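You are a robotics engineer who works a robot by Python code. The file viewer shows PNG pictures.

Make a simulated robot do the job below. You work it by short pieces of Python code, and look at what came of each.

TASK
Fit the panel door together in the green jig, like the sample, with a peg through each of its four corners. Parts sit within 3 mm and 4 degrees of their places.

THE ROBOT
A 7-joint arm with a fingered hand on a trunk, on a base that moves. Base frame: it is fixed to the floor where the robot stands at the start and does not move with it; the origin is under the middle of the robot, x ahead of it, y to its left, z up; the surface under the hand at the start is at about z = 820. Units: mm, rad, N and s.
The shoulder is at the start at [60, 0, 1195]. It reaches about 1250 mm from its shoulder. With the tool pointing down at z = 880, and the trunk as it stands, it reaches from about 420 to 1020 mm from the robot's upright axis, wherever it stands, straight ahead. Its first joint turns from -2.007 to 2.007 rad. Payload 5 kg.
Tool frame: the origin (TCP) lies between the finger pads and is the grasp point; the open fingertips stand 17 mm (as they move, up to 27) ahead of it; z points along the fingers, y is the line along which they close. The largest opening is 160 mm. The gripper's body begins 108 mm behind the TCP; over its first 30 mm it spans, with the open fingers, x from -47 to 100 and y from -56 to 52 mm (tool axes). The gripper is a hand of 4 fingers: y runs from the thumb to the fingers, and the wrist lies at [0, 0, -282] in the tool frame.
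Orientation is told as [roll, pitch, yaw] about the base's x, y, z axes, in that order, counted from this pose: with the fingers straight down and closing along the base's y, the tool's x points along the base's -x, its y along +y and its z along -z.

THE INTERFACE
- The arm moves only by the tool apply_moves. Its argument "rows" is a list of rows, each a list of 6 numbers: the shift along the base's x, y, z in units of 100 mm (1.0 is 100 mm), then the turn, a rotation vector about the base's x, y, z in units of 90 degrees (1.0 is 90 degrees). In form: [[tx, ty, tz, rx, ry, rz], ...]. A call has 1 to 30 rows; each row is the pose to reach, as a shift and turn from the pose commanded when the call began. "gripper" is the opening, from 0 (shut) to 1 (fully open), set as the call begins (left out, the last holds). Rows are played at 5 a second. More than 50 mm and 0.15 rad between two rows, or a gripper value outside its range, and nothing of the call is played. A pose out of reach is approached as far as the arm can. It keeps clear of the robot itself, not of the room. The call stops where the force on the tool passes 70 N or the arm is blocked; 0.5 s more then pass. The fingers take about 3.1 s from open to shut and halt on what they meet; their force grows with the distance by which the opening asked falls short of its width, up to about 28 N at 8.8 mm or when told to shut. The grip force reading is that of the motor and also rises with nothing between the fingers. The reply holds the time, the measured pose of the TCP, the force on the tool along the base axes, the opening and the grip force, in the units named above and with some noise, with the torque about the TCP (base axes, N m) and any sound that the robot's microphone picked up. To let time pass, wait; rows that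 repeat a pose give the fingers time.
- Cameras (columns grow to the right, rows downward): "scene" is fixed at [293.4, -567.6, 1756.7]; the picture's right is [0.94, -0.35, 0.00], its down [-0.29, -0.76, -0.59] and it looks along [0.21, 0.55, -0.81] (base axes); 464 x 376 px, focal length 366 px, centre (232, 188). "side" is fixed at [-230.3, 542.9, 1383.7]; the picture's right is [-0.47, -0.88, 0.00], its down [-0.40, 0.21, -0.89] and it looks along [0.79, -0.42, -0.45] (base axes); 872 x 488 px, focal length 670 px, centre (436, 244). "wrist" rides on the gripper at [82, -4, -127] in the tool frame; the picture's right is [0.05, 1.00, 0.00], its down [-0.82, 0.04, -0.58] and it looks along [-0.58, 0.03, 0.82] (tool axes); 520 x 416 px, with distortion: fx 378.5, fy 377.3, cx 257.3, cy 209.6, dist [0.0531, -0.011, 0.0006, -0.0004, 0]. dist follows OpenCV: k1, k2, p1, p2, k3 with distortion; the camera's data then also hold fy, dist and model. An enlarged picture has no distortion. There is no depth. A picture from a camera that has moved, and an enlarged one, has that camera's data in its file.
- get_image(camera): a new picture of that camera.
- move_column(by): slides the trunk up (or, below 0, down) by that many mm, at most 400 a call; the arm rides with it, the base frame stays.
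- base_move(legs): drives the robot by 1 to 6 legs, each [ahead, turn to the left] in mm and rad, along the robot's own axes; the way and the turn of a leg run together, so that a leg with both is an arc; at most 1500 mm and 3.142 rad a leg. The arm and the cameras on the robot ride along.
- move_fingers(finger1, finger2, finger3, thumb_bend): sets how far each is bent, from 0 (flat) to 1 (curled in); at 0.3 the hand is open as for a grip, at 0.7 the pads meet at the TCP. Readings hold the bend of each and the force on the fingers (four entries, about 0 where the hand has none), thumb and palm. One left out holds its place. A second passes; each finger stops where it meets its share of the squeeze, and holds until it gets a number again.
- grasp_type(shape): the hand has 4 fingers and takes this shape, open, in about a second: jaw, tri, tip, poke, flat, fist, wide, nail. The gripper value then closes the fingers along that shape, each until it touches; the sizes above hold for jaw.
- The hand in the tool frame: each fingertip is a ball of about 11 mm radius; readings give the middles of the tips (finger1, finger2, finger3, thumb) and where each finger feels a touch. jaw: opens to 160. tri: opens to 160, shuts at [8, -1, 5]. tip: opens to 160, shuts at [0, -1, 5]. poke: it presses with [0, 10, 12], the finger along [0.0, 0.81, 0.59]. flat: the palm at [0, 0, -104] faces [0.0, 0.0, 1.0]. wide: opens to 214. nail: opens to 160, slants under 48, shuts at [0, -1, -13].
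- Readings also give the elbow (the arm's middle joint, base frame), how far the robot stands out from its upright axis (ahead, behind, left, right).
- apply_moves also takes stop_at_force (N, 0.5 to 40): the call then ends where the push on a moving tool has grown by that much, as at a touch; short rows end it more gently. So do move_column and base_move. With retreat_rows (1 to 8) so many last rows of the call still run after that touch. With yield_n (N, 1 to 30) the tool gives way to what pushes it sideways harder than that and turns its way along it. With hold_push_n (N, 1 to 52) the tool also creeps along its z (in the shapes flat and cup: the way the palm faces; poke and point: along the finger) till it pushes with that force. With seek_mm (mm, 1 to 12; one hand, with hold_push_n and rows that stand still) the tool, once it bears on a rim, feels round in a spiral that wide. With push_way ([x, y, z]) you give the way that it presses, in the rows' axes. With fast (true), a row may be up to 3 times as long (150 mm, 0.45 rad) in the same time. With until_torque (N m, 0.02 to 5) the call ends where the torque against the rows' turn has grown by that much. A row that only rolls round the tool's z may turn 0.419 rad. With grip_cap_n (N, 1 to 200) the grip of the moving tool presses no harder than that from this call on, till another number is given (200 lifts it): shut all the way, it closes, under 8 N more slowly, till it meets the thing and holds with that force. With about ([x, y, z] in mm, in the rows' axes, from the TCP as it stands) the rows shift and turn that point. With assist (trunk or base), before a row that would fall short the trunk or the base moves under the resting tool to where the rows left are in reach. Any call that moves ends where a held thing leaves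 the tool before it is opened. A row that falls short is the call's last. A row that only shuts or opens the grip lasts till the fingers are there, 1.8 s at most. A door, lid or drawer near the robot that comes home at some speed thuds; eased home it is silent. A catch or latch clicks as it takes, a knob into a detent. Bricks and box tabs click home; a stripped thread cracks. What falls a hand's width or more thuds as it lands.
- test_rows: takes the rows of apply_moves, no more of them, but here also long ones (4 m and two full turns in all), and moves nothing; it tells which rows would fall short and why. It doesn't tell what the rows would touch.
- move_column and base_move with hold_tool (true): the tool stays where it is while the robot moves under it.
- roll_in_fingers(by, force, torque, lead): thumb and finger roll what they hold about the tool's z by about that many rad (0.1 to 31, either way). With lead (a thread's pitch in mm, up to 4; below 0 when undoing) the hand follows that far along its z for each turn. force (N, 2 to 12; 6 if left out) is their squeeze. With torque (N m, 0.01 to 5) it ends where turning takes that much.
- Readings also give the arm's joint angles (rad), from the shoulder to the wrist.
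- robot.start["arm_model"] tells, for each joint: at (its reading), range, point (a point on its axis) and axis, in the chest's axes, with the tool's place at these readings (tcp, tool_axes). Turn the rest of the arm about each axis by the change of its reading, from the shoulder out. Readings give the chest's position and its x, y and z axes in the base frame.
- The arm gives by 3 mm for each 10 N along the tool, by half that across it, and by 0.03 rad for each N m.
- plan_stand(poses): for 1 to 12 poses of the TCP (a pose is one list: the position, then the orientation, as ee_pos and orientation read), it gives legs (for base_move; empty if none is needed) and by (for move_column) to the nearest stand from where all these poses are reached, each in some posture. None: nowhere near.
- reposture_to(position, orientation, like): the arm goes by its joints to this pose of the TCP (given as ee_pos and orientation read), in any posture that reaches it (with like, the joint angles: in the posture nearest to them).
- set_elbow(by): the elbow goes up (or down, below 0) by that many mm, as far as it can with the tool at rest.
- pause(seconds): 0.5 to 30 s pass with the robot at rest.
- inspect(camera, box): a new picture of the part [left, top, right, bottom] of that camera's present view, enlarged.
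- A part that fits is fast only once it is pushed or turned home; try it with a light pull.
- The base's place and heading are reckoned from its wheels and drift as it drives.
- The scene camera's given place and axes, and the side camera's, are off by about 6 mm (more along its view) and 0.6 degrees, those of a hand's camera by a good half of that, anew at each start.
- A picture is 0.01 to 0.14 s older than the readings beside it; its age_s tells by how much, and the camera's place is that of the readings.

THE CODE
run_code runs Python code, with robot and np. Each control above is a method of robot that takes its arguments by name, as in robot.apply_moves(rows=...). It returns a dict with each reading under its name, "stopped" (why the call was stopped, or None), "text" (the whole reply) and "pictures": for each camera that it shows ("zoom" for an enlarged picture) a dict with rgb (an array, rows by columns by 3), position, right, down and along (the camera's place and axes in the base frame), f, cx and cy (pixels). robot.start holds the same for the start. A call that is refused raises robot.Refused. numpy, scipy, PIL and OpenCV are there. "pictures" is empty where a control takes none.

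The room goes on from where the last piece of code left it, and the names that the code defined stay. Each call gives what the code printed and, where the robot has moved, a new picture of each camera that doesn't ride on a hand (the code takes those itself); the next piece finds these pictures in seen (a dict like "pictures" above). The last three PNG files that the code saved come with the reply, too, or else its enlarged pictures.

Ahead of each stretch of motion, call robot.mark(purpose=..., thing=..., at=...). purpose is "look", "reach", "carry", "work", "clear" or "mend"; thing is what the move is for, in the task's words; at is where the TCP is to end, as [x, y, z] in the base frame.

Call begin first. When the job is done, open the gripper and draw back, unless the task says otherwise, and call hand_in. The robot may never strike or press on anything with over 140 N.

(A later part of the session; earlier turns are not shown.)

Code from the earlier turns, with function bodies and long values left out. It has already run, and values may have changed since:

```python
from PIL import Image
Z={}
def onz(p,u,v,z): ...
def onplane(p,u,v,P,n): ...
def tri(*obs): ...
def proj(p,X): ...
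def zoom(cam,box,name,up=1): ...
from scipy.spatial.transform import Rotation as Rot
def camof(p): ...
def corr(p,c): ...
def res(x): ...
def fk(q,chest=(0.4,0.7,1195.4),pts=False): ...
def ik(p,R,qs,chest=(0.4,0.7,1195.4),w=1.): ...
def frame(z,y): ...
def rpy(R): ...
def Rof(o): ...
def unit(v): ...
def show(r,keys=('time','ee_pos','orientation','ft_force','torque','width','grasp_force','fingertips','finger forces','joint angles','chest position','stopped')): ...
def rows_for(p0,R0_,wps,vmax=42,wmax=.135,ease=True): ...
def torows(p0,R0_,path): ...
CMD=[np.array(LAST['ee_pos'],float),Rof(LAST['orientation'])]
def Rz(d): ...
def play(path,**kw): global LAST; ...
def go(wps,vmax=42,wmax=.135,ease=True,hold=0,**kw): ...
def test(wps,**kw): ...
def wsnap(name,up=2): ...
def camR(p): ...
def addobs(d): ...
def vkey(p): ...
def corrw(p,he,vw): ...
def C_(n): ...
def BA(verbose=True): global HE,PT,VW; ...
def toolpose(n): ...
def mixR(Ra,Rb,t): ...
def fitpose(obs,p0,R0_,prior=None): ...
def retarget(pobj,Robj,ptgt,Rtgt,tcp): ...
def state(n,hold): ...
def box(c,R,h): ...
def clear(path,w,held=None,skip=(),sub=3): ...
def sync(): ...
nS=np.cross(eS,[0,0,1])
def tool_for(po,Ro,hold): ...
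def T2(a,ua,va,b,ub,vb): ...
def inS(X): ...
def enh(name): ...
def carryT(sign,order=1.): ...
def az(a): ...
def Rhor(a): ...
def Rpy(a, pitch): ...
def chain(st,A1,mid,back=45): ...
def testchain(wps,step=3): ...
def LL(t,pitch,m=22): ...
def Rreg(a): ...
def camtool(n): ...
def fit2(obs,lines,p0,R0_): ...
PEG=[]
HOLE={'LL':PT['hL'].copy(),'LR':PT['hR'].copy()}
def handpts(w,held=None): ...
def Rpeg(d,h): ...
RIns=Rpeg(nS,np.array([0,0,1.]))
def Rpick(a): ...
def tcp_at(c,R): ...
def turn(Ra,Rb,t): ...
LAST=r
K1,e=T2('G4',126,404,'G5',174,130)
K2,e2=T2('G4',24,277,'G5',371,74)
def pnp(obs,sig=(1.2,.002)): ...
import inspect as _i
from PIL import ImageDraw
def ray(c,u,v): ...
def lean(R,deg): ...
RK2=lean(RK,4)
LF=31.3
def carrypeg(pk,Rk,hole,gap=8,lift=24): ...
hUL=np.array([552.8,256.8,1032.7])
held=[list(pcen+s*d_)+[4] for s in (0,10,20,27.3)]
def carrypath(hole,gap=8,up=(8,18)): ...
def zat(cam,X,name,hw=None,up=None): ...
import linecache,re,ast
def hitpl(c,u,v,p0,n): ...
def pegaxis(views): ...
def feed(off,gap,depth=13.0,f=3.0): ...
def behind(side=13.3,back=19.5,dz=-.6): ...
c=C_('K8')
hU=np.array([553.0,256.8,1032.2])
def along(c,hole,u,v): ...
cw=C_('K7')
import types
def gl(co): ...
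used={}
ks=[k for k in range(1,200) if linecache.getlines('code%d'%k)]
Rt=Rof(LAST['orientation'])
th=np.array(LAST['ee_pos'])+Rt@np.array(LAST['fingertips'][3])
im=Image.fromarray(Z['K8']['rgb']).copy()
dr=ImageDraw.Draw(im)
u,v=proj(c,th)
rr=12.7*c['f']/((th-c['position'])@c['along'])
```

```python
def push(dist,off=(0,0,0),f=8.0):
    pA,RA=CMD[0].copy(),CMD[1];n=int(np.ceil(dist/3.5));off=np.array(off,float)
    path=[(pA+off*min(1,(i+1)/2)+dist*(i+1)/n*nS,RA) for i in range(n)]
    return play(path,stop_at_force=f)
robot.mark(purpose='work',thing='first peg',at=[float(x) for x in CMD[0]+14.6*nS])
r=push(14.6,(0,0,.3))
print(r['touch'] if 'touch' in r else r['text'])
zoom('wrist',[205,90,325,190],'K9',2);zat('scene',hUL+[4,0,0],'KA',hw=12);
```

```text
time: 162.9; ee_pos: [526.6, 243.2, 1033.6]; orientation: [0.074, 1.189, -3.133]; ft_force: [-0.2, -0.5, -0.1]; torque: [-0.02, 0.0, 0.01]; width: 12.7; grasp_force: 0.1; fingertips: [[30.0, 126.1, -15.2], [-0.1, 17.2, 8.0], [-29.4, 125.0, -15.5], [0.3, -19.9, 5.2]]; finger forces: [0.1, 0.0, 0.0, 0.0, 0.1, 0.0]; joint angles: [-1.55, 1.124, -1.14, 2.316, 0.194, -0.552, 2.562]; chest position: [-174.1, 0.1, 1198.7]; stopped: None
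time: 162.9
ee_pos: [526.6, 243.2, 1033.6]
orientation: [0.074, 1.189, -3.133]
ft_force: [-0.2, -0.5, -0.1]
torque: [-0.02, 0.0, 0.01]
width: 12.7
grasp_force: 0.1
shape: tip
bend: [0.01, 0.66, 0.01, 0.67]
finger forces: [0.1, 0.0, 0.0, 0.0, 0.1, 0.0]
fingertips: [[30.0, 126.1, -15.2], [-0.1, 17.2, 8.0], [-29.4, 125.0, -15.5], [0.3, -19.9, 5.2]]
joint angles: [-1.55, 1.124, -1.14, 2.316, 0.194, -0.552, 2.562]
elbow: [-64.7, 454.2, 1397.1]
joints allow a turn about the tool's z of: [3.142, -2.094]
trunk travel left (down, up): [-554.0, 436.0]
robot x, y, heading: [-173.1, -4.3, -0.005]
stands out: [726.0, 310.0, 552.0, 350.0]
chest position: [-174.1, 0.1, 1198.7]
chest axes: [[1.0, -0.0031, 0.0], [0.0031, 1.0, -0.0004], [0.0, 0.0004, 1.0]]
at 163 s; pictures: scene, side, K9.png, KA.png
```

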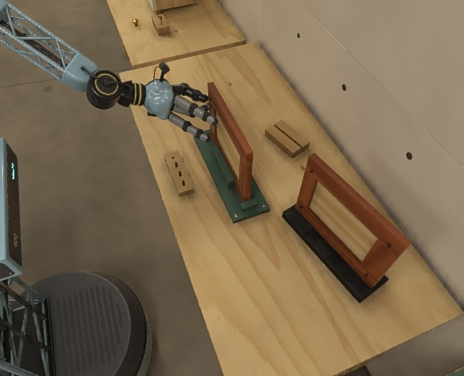

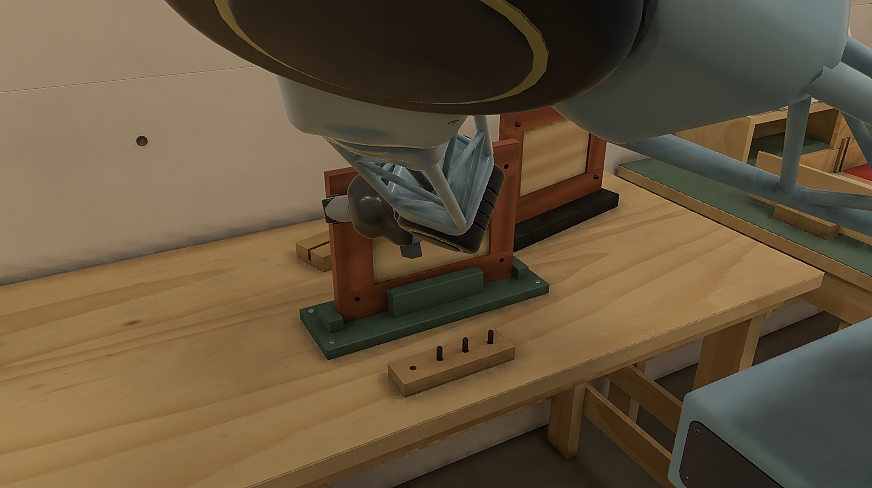

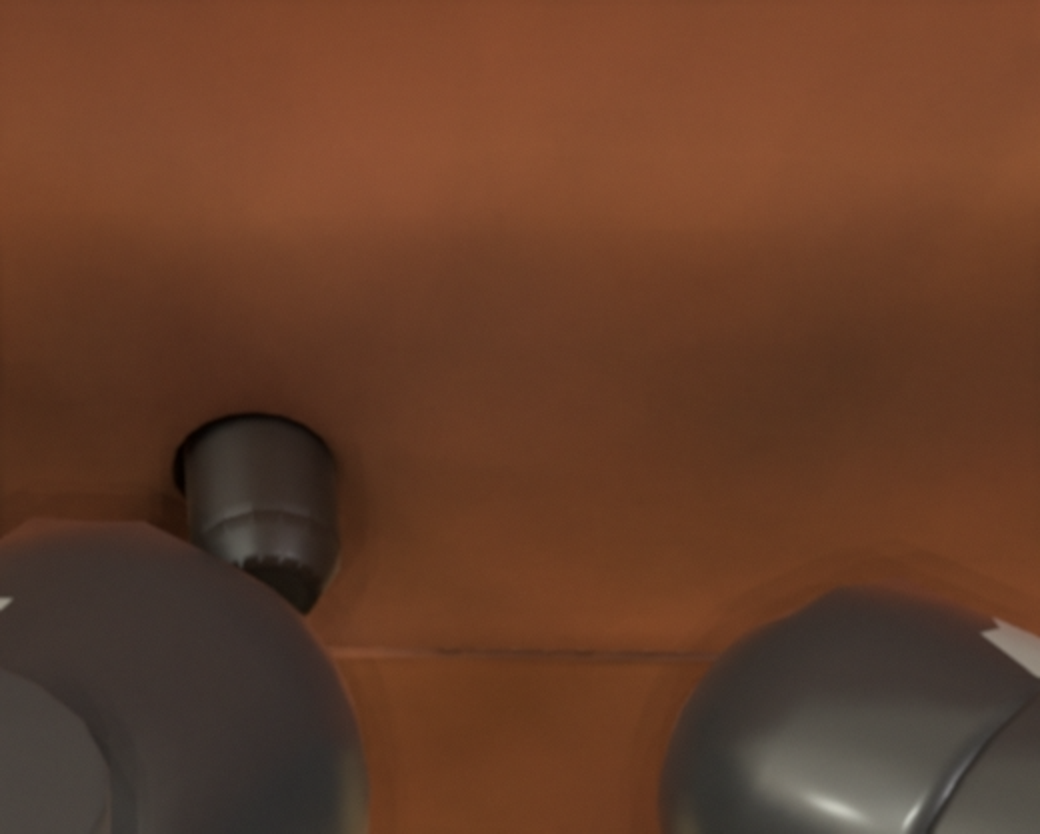

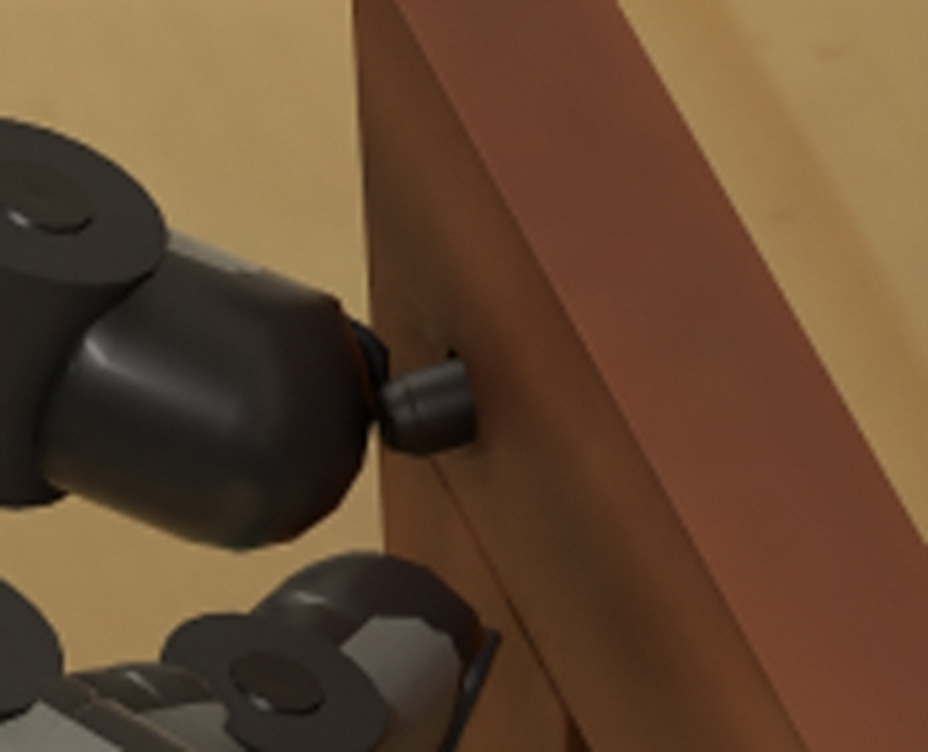

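```python
c=C_('KA');print(along(c,hU,463,397),along(c,hU,388,420))
zat('side',[408,180,850],'L0',hw=75)
c=C_('L0');im=Image.fromarray(Z['L0']['rgb']).resize((1744,976),Image.BICUBIC);dr=ImageDraw.Draw(im)
for X in list(PEG)+[np.array(x)-[0,0,20.3] for x in PEG]+[K1,K2]:
    u,v=2*proj(c,np.array(X,float));dr.ellipse([u-2,v-2,u+2,v+2],outline=(0,255,0))
im.save('o1.png');print(K1,K2)
ctj=camtool('J4');CT_p=ctj['position'];CT_R=np.c_[ctj['right'],ctj['down'],ctj['along']]
def intool(n,X):
    c=C_(n);Rc=np.c_[c['right'],c['down'],c['along']];return CT_p+CT_R@(Rc.T@(np.array(X,float)-c['position']))
PICKOFF=np.array([-1.0,-3.7,.6])
def topick(k,back=26,above=6):
    pA,RA=CMD[0].copy(),CMD[1];pk=np.array(PEG[k])+PICKOFF
    a=pA-back*nS+[0,0,3];e=pk+[0,0,45]
    mid=(a+e)/2;mid[0]=min(mid[0],440);mid[2]=max(mid[2],935)
    return rows_for(pA,RA,[(a,mixR(RA,RK2,.05)),(mid,mixR(RA,RK2,.5)),(e,mixR(RA,RK2,.97)),(pk+[0,0,above],RK2)],vmax=38,wmax=.135)
path=topick(1);print(len(path));clear(path,22)
print(robot.test_rows(rows=torows(*CMD,path))['text'][:300])
```

```text
(np.float64(-0.7), np.float64(4.4)) (np.float64(6.8), np.float64(0.8))
[382.2 262.9 841.9] [431.9 263.7 841.6]
15
   table (29.7, 15, [0.0, 28.0, 15.0]) [183.1, 178.3, 168.3, 155.6, 142.0, 129.5, 119.7, 114.0, 111.2, 105.1, 97.4, 87.9, 75.3, 51.1, 29.7]
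   railA (14.3, 1, [0.0, -29.0, 14.0]) [14.3, 33.9, 50.0, 61.5, 70.3, 77.4, 83.5, 88.6, 87.4, 86.1, 84.2, 81.5, 78.1, 75.1, 74.3]
   pegblock (8.8, 15, [0.0, 28.0, 15.0]) [166.1, 157.5, 147.3, 134.6, 121.0, 109.5, 102.7, 99.7, 91.4, 84.1, 76.4, 66.9, 54.3, 30.2, 8.8]
   pegs (1.9, 15, [0.0, -23.0, 4.0]) [152.3, 139.9, 127.4, 114.7, 103.1, 95.1, 92.3, 80.3, 71.4, 64.1, 57.0, 49.3, 38.2, 16.2, 1.9]
   panel (24.8, 1, [0.0, 28.0, 15.0]) [24.8, 46.1, 64.0, 72.7, 79.3, 84.8, 90.0, 95.6, 94.7, 92.0, 83.4, 72.4, 65.3, 62.0, 59.8]
   top (13.6, 1, [0.0, -29.0, 14.0]) [13.6, 33.1, 49.3, 60.8, 70.7, 80.6, 87.9, 87.9, 81.1, 72.6, 66.5, 62.8, 59.0, 55.7, 48.5]
every row is in reach
fingertips at the last pose, as now bent (base frame): [[318.0, 101.0, 871.0], [390.0, 188.0, 861.0], [289.0, 149.0, 894.0], [423.0, 207.0, 863.0]]
at 163 s; pictures: scene, side, L0.png, o1.png
```

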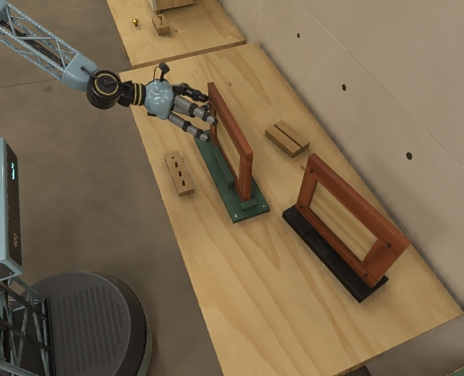

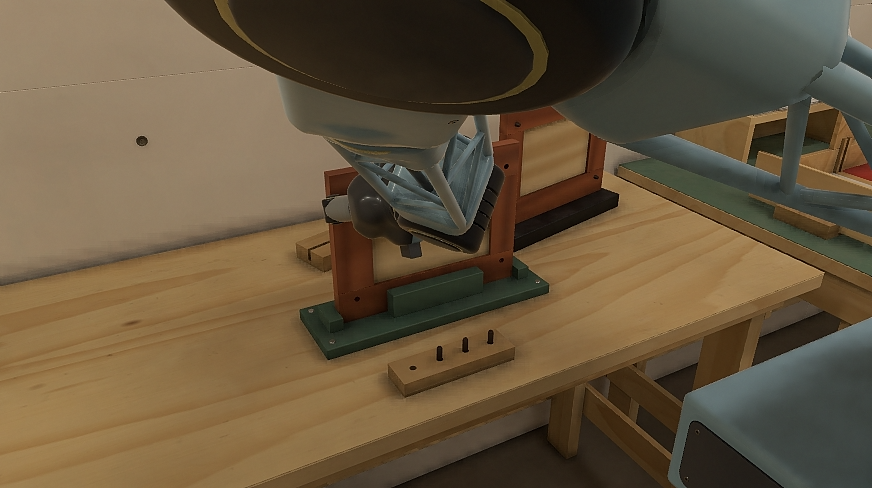

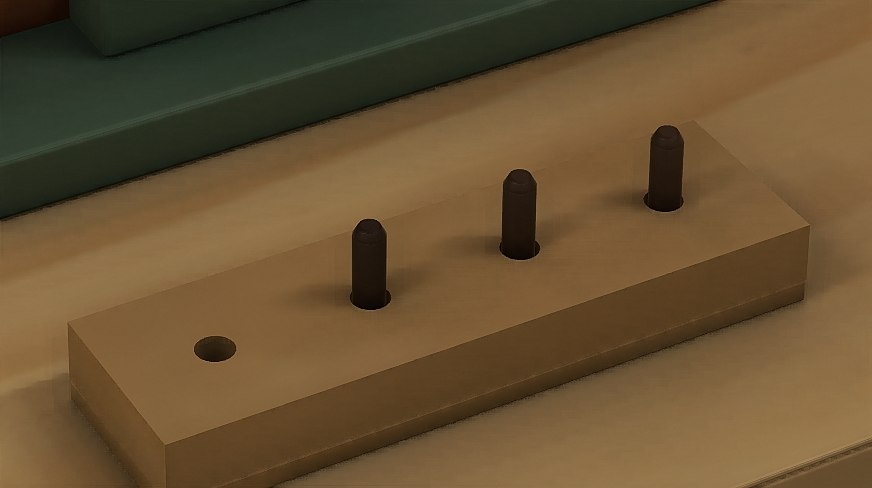

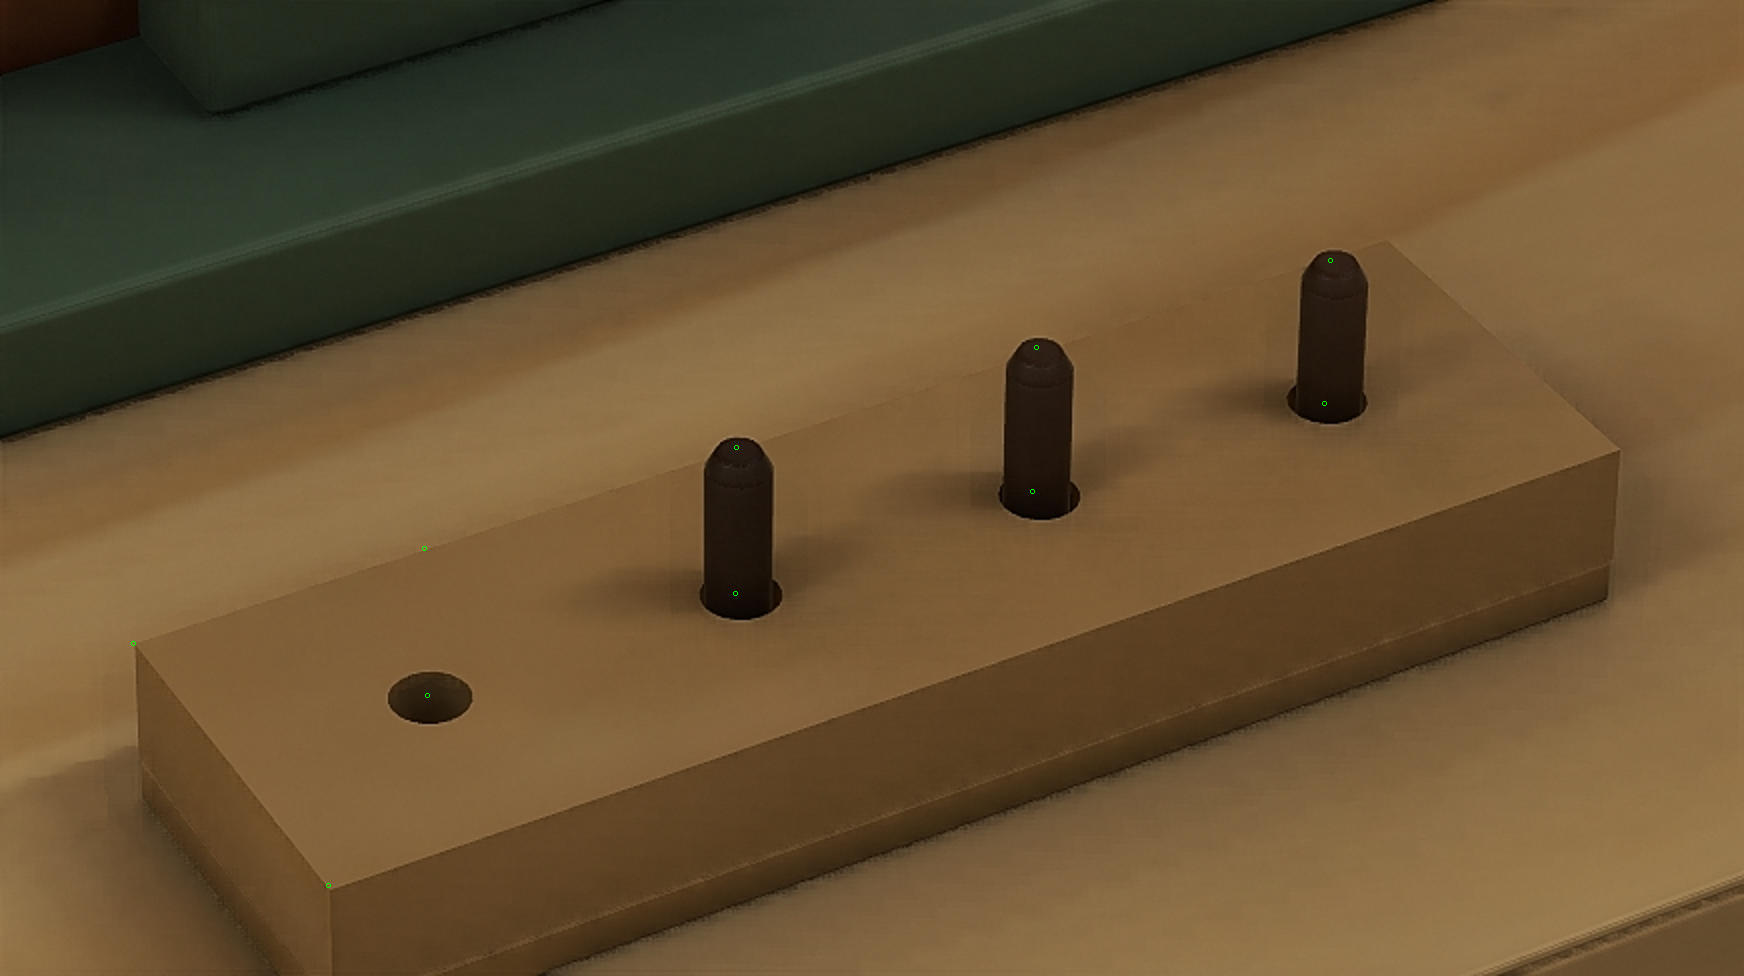

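```python
c=C_('L0')
TOP={k:onz(c,u/2,v/2,862.0) for k,(u,v) in zip((1,2,3),[(739,449),(1039,349),(1335,262)])}
BH={k:onz(c,u/2,v/2,841.7) for k,(u,v) in enumerate([(430,697),(741,595),(1040,495),(1327,401)])}
BC=[onz(c,u/2,v/2,841.7) for u,v in [(331,889),(136,646),(1389,240),(1620,451)]]
print(TOP,BH,BC)
robot.mark(purpose='reach',thing='second peg',at=[float(x) for x in path[-1][0]])
r=play(path,gripper=.14)
wsnap('L1');zat('side',np.array(PEG[1]),'L2');zoom('wrist',[190,60,370,204],'L3',2);
```

```text
{1: array([407.888, 198.678, 862.   ]), 2: array([409.079, 158.638, 862.   ]), 3: array([408.234, 118.825, 862.   ])} {0: array([407.265, 238.339, 841.7  ]), 1: array([407.702, 198.415, 841.7  ]), 2: array([408.469, 158.346, 841.7  ]), 3: array([408.887, 118.606, 841.7  ])} [array([381.885, 262.777, 841.7  ]), array([431.251, 263.728, 841.7  ]), array([434.245,  93.764, 841.7  ]), array([384.185,  93.407, 841.7  ])]
time: 166.8; ee_pos: [407.0, 195.9, 868.1]; orientation: [0.005, -0.387, 2.12]; ft_force: [-0.1, 0.0, -0.6]; torque: [0.02, -0.02, 0.02]; width: 20.3; grasp_force: 0.0; fingertips: [[30.0, 126.1, -15.2], [-0.5, 22.3, 6.3], [-29.4, 125.0, -15.5], [-0.3, -23.7, 5.2]]; finger forces: [0.0, 0.0, 0.1, 0.0, 0.1, 0.1]; joint angles: [-0.29, 0.749, -0.127, 2.002, 0.742, 0.693, 2.129]; chest position: [-173.8, -0.7, 1198.4]; stopped: None
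at 167 s; pictures: scene, side, L1.png, L2.png, L3.png
```

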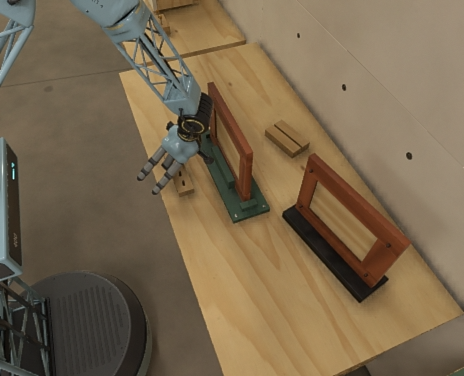

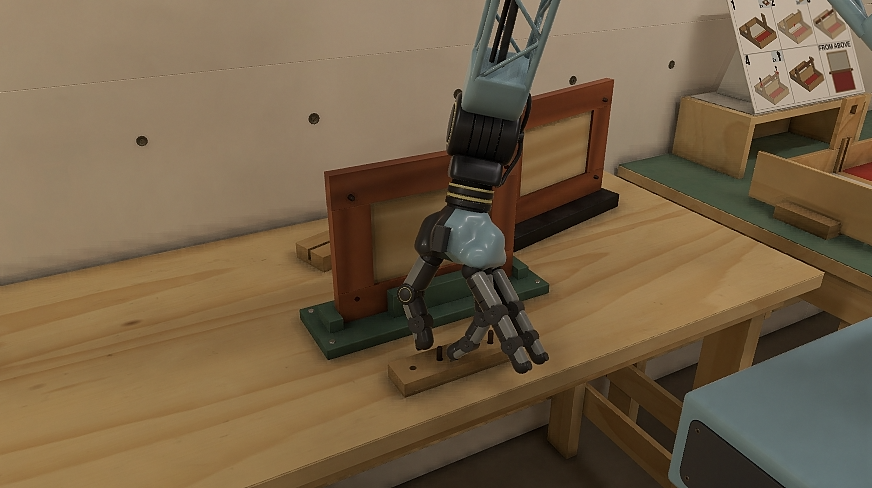

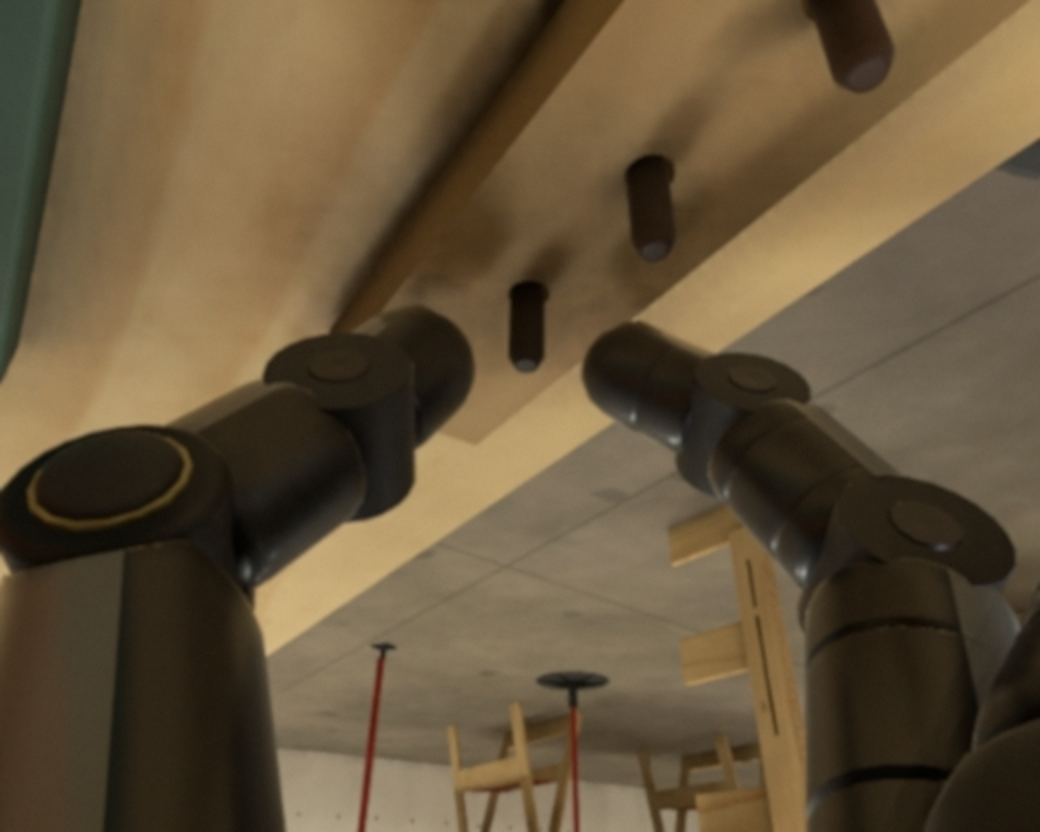

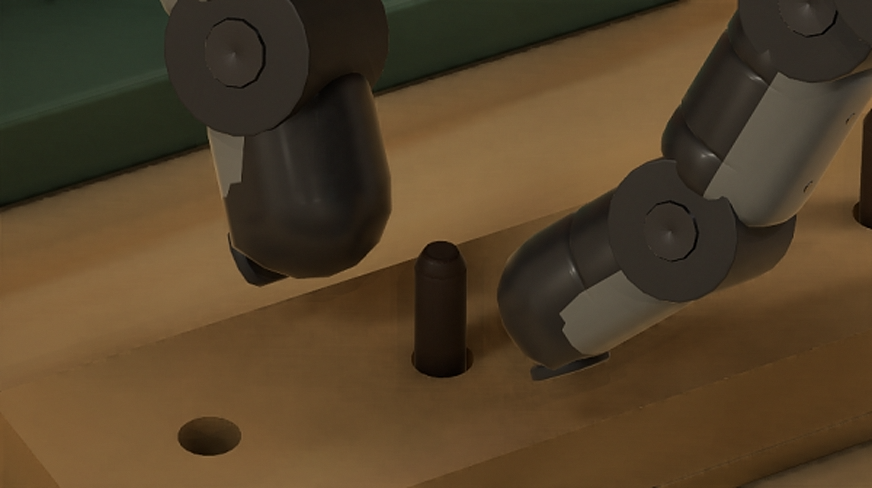

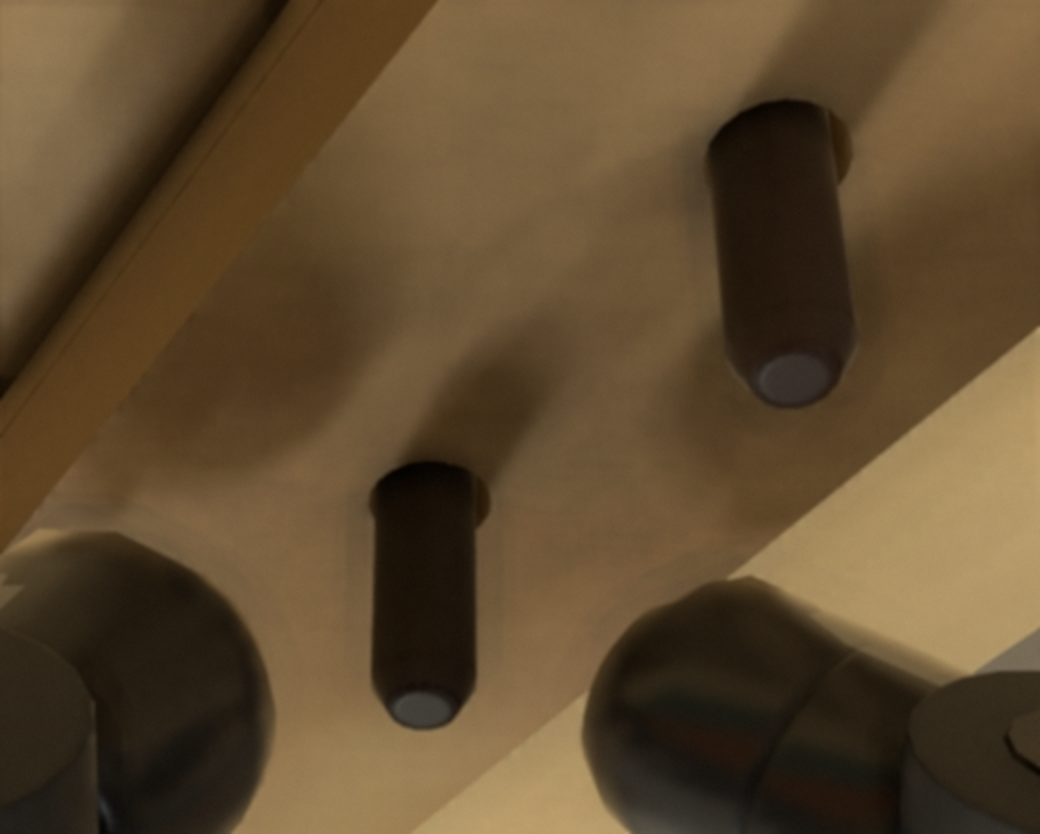

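```python
pnp([('I1',498,439,np.array(PEG[0])),('I1',484,199,BH[0]),('I1',917,58,TOP[1]),('I1',568,479,BC[0])])
print('first pick',intool('I1',PEG[0]),intool('I1',BH[0]))
pnp([('L3',422,709,TOP[1]),('L3',430,500,BH[1]),('L3',793,378,TOP[2]),('L3',779,156,BH[2])])
print(intool('L3',TOP[1]),intool('L3',BH[1]))
print(vkey(Z['L3']),vkey(Z['L1']))
print(proj(C_('L1'),TOP[3]),proj(C_('L1'),BC[0]))
def pinch_off(n,k):
    """shift in base axes that brings the pinch onto the axis of peg k, and the height of the pinch over the block"""
    top=CMD[1]@(intool(n,TOP[k])-np.array([0.1,0.1,5.0]));bh=CMD[1]@(intool(n,BH[k])-np.array([0.1,0.1,5.0]))
    y=CMD[1][:,1].copy();y[2]=0;y=unit(y);x=np.cross(y,[0,0,-1.])
    print('top: along pinch %.2f across %.2f dz %.2f | hole: %.2f %.2f %.2f'%(top@y,top@x,top[2],bh@y,bh@x,bh[2]));return top,bh,y,x
top,bh,yy,xx=pinch_off('L3',1);print(xx)
# side view check
c=C_('L2');Rt=Rof(LAST['orientation'])
print(np.array(LAST['ee_pos'])-CMD[0], TOP[1]-CMD[1]@intool('L3',TOP[1])-CMD[0])
```

```text
pnp [1.68 0.16 1.  ] [-1.2 -0.9 -0.6] [-1.5, 1.9, -1.3, -1.9, 1.0, 1.0, 1.5, -1.5]
first pick [-1.338 -1.165  3.217] [ 6.375 -2.429 22.061]
pnp [ 0.97  0.57 -0.01] [-0.1 -1.1  0.6] [2.0, 1.2, 0.0, -1.2, -0.3, 2.1, -1.7, -2.3]
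[ 0.686 -0.467  6.579] [ 8.496 -0.262 25.319]
(np.float64(476.8), np.float64(93.4), np.float64(954.9)) (np.float64(476.8), np.float64(93.4), np.float64(954.9))
[866.198  78.361] [475.278 443.955]
top: along pinch -0.56 across -0.05 dz -1.68 | hole: -0.30 0.15 -21.99
[ 0.525 -0.851  0.   ]
[-0.3  0.8 -0.4] [ 1.171  1.781 -0.144]
at 167 s; pictures: none, as the robot has not moved
```

```python
def sink(top,bh,yy,xx,name):
    pA,RA=CMD[0].copy(),CMD[1]
    off=yy*(top@yy+1.0)+xx*(top@xx-.1);dz=-bh[2]-16.3
    zs=[dz*.35,dz*.65,dz-.9,dz-.3,dz+.3,dz+.9,dz+1.5]
    r=play([(pA+off-[0,0,z],RA) for z in zs],gripper=.08,stop_at_force=2.0)
    print(r['text'].split('touch:')[1].split('\n')[0] if 'touch:' in r['text'] else 'no touch')
    zoom('wrist',[220,140,300,204],name,2);return r
robot.mark(purpose='reach',thing='second peg',at=[float(x) for x in CMD[0]-[0,0,5.7]])
r=sink(top,bh,yy,xx,'L4')
```

```text
time: 168.5; ee_pos: [407.0, 195.7, 862.4]; orientation: [0.003, -0.385, 2.12]; ft_force: [0.4, -0.5, 0.3]; torque: [-0.01, 0.03, 0.01]; width: 12.6; grasp_force: 0.1; fingertips: [[30.1, 123.6, -15.1], [0.2, 17.1, 5.8], [-29.9, 123.9, -14.7], [-0.7, -18.4, 4.4]]; finger forces: [0.1, 0.1, 0.0, 0.0, 0.7, 0.0]; joint angles: [-0.284, 0.757, -0.124, 2.002, 0.747, 0.682, 2.121]; chest position: [-173.8, -0.4, 1198.4]; stopped: stopped in row 6: the force on the tool changed by as much as was asked; the commanded pose now lies on the row's line, as far along as the tool got
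 [-, -, -, [7.9, -21.2, 19.4]]
at 168 s; pictures: scene, side, L4.png
```

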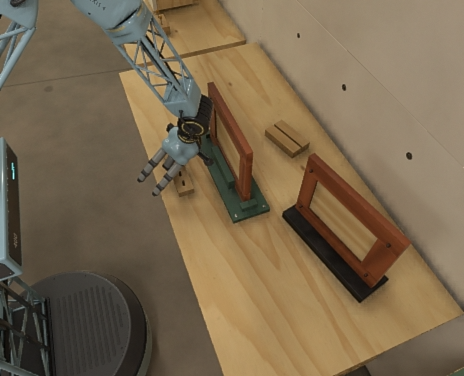

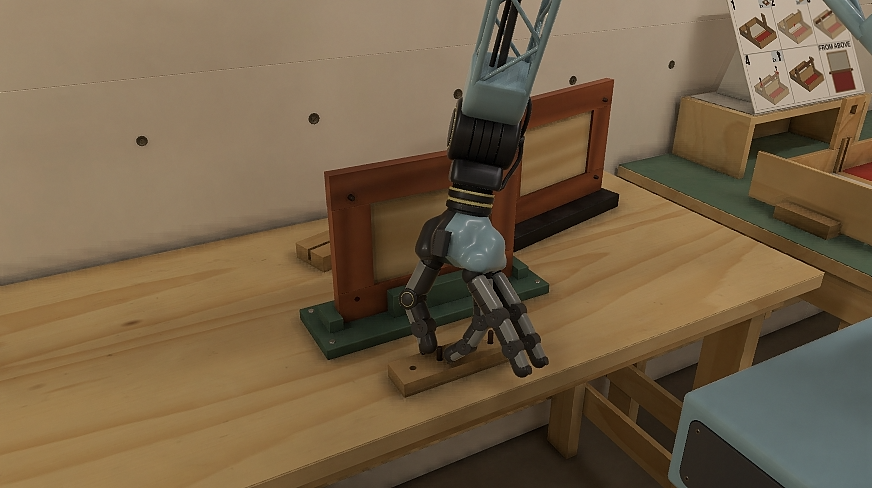

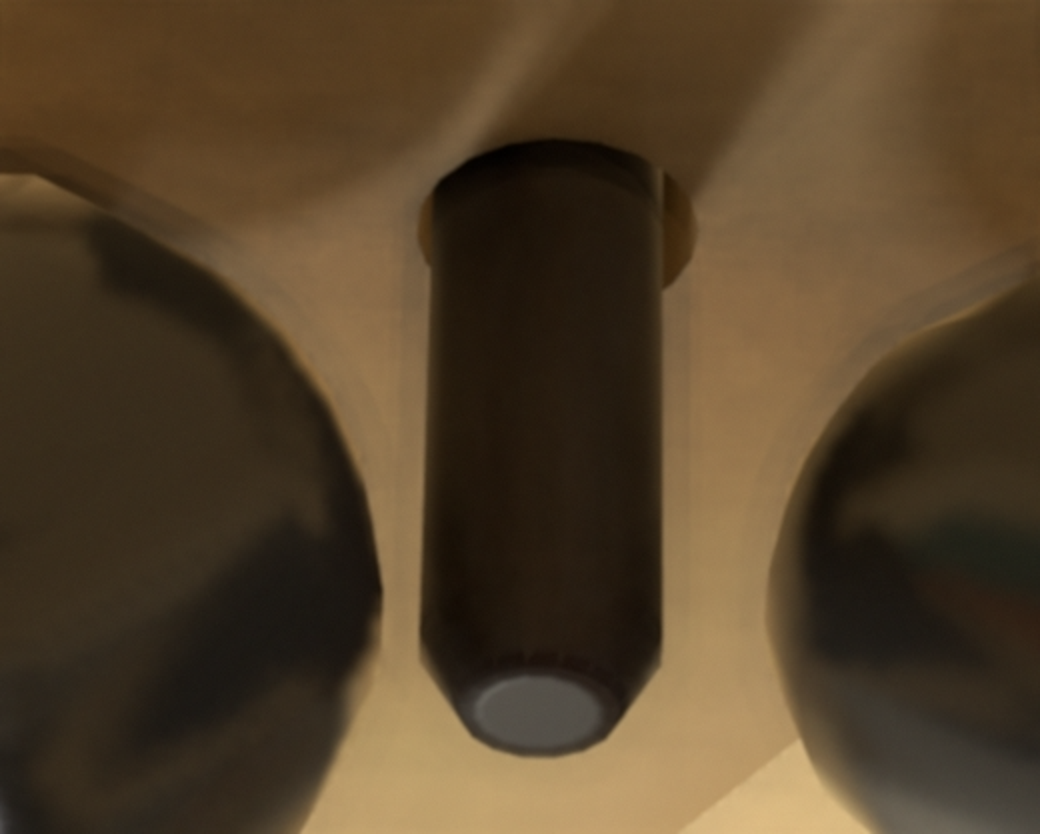

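```python
r=play([(CMD[0].copy(),CMD[1])],gripper=0,grip_cap_n=5)
zoom('wrist',[220,140,300,204],'L5',2)
zat('side',HOLE['UR'],'L6',hw=40);zat('scene',HOLE['UR'],'L7',hw=12)
hUR=np.array(HOLE['UR'])
path=carrypath(hUR);print(len(path));clear(path,5,held)
print(robot.test_rows(rows=torows(*CMD,path))['text'][:300])
```

```text
time: 169.6; ee_pos: [407.1, 195.8, 862.3]; orientation: [0.003, -0.387, 2.12]; ft_force: [0.4, 0.3, 0.8]; torque: [0.01, -0.03, 0.01]; width: 5.3; grasp_force: 3.3; fingertips: [[30.0, 116.5, -8.1], [-0.5, 12.9, 5.7], [-29.4, 115.7, -8.3], [-0.3, -14.6, 4.7]]; finger forces: [0.0, 3.0, 0.0, 0.0, 3.7, 0.0]; joint angles: [-0.284, 0.757, -0.122, 2.002, 0.747, 0.682, 2.119]; chest position: [-173.8, -0.4, 1198.4]; stopped: None
18
   table (7.9, 1, [10.0, -2.0, 31.0]) [7.9, 16.6, 28.3, 43.2, 56.3, 66.5, 74.9, 82.5, 90.4, 98.9, 104.5, 114.4, 128.1, 143.6, 159.0, 172.2, 181.1, 182.9]
   pegblock (-13.1, 1, [10.0, -2.0, 31.0]) [-13.1, -4.4, 7.3, 22.2, 35.3, 45.5, 53.9, 61.6, 70.3, 81.1, 94.6, 112.4, 134.2, 156.0, 175.3, 191.5, 201.0, 197.4]
   pegs (-8.1, 3, [10.0, -2.0, 31.0]) [-7.6, -8.0, -8.1, 2.2, 15.3, 26.3, 36.6, 47.0, 58.2, 69.7, 85.3, 104.3, 126.7, 148.5, 169.7, 185.9, 190.8, 185.3]
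   panel (22.3, 18, [10.0, -2.0, 31.0]) [60.2, 60.2, 60.5, 63.4, 66.5, 72.0, 80.4, 90.0, 95.1, 96.7, 89.5, 82.5, 75.6, 68.1, 59.4, 50.5, 37.4, 22.3]
   railB (9.5, 18, [10.0, -2.0, 31.0]) [78.1, 78.1, 78.3, 80.5, 85.6, 87.7, 88.8, 91.2, 95.4, 102.1, 99.6, 84.8, 71.9, 62.0, 53.1, 42.1, 26.6, 9.5]
   top (9.3, 18, [10.0, -2.0, 31.0]) [47.1, 52.0, 54.2, 57.8, 60.2, 63.3, 66.7, 71.1, 77.8, 86.5, 92.6, 92.6, 77.1, 63.7, 52.9, 41.9, 26.4, 9.3]
would fall short: row 16, 17 (row 16: joint 4 at its end (1 is at the shoulder); short by 12.0 mm and 0.087 rad; another posture of the arm reaches the last pose; with assist the robot looks for a place from which the rows are in reach)
fingertips at the last pose, as now bent (base frame): [[507.0,
at 170 s; pictures: scene, side, L5.png, L6.png, L7.png
```

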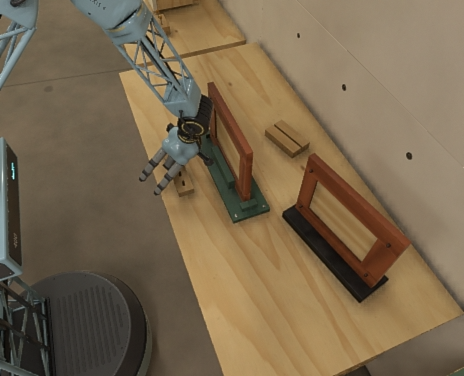

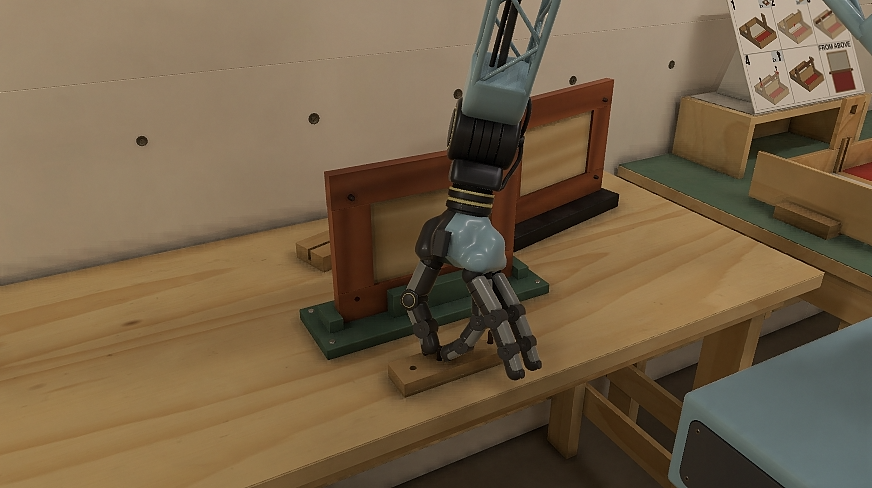

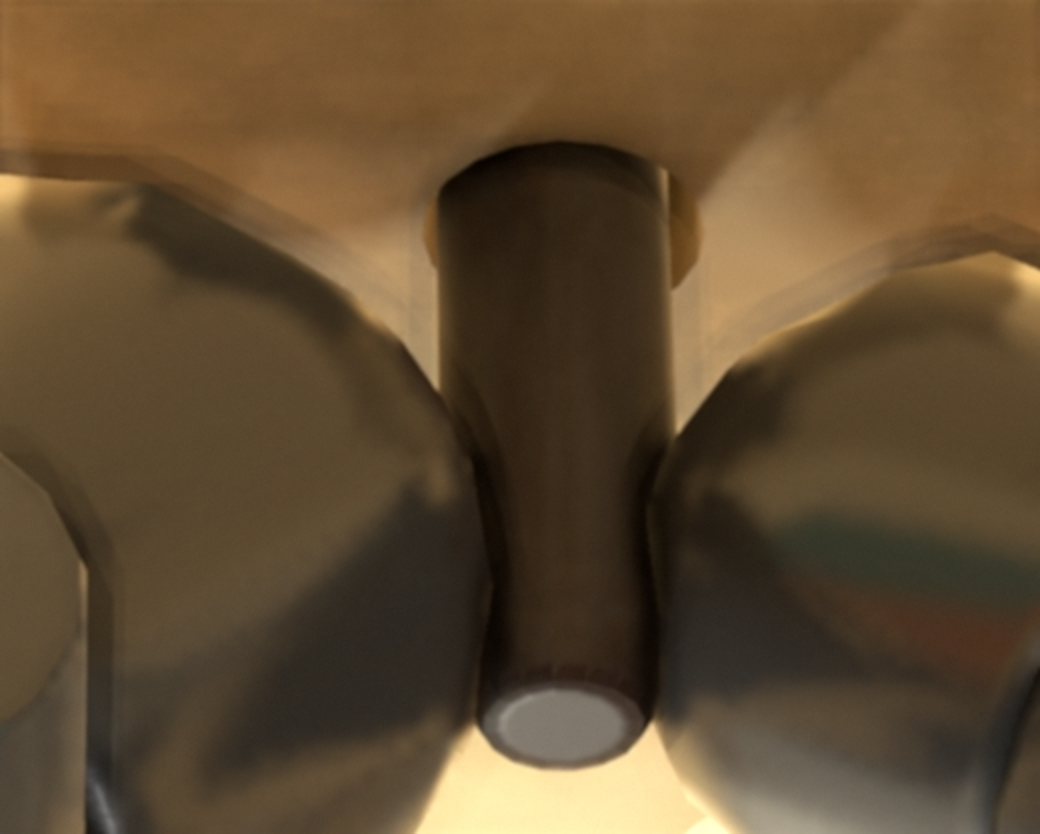

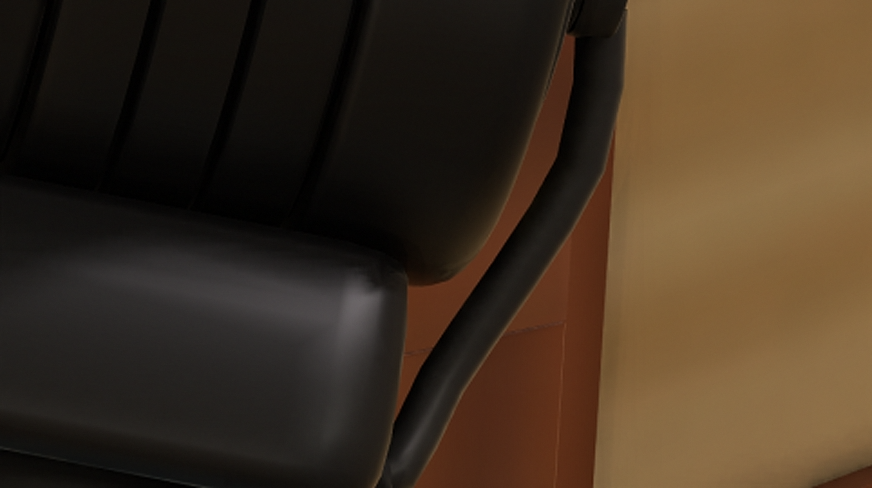

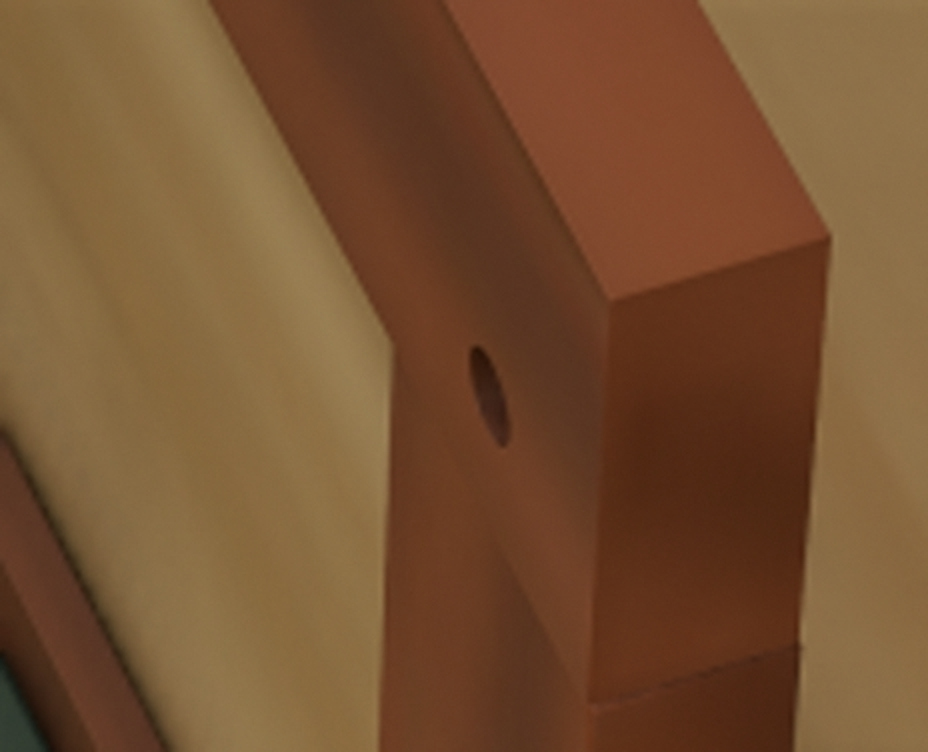

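```python
c=C_('L7');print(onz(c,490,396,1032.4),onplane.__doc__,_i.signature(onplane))
def carrypath2(hole,gap=8,bk=14,fr=.85,up=(8,18),Rf=None,xm=445):
    Rf=RIns if Rf is None else Rf
    pA,RA=CMD[0].copy(),CMD[1]
    pa=[(pA+[0,0,z],RA) for z in up];pk=pa[-1][0]
    pre=tcp_at(np.array(hole)-(LF+gap)*nS,Rf)
    mid=(pk+pre)/2;mid[0]=min(mid[0],xm);mid[2]=max(mid[2],930)
    wp=[(pk+[0,0,16],RA),(mid,mixR(RA,Rf,.45)),(pre-bk*nS+[0,0,3],mixR(RA,Rf,fr)),(pre,Rf)]
    return pa+rows_for(*pa[-1],wp,vmax=35,wmax=.13)
for bk,fr in ((14,.85),(10,.85),(8,.9),(6,.85)):
    path=carrypath2(hUR,bk=bk,fr=fr);print(bk,fr,len(path),robot.test_rows(rows=torows(*CMD,path))['text'].split('\n')[0][:200])
clear(path,5,held)
```

```text
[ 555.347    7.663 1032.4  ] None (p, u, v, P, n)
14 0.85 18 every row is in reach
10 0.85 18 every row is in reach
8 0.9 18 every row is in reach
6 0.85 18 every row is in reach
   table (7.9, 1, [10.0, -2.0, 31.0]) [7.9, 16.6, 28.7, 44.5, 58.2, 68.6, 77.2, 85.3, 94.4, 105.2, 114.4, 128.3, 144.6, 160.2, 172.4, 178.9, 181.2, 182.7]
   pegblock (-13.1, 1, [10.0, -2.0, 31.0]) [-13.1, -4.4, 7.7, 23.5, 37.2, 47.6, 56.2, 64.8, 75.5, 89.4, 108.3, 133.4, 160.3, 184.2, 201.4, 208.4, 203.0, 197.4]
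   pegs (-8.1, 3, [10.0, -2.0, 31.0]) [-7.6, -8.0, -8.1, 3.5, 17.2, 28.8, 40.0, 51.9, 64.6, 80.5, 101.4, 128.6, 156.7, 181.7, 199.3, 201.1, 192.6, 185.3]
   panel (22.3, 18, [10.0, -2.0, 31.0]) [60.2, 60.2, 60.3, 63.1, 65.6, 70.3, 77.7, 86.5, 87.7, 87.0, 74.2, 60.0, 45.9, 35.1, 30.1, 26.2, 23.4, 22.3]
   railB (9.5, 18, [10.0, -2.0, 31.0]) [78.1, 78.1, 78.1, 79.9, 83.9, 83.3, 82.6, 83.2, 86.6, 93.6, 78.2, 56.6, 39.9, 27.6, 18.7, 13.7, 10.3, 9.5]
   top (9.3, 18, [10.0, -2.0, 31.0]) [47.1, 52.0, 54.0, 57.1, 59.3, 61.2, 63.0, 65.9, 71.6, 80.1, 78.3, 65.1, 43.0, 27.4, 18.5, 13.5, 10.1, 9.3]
at 170 s; pictures: scene, side
```

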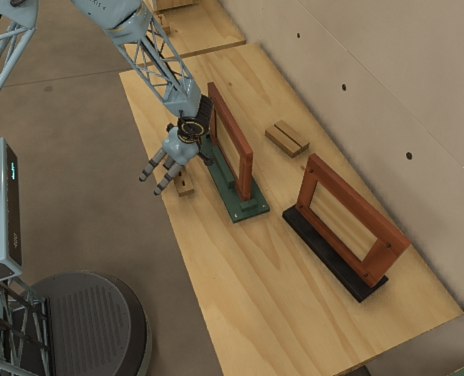

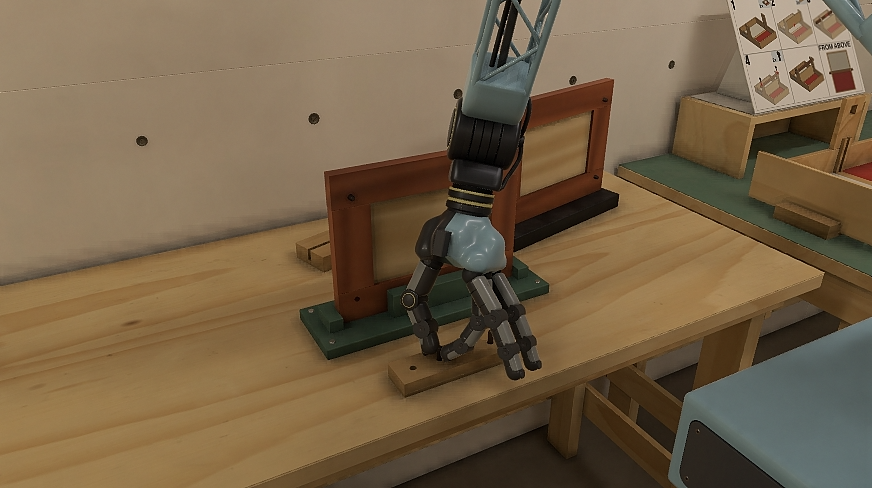

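```python
hUR=np.array([555.3,7.6,1032.4])
Rf=Rot.from_rotvec([0,0,np.radians(2.8)]).as_matrix()@RIns
path=carrypath2(hUR,gap=7,bk=14,fr=.85,Rf=Rf)
t_=robot.test_rows(rows=torows(*CMD,path))['text'];print(t_[:100])
assert t_.startswith('every row')
robot.mark(purpose='carry',thing='second peg',at=[float(x) for x in path[-1][0]])
r=play(path)
print(CMD[0])
zoom('wrist',[205,100,325,200],'M1',2);zat('scene',hUR-[12,0,0],'M2',hw=12);zat('side',hUR-[12,0,0],'M3',hw=40);
```

```text
every row is in reach
fingertips at the last pose, as now bent (base frame): [[514.0, -109.0, 1069.0
time: 173.8; ee_pos: [511.2, 6.1, 1033.8]; orientation: [0.086, 1.183, -3.072]; ft_force: [-0.1, 0.0, -0.7]; torque: [0.03, -0.01, 0.02]; width: 4.9; grasp_force: 2.8; fingertips: [[30.5, 102.3, 0.8], [-0.5, 12.9, 5.7], [-30.4, 101.2, 1.5], [-0.3, -14.6, 4.7]]; finger forces: [0.0, 3.1, 0.1, 0.0, 3.0, 0.0]; joint angles: [-0.309, 0.585, -0.291, 2.536, 0.017, -1.136, 1.707]; chest position: [-173.7, -0.3, 1198.6]; stopped: None
[ 512.54     6.215 1034.222]
at 174 s; pictures: scene, side, M1.png, M2.png, M3.png
```

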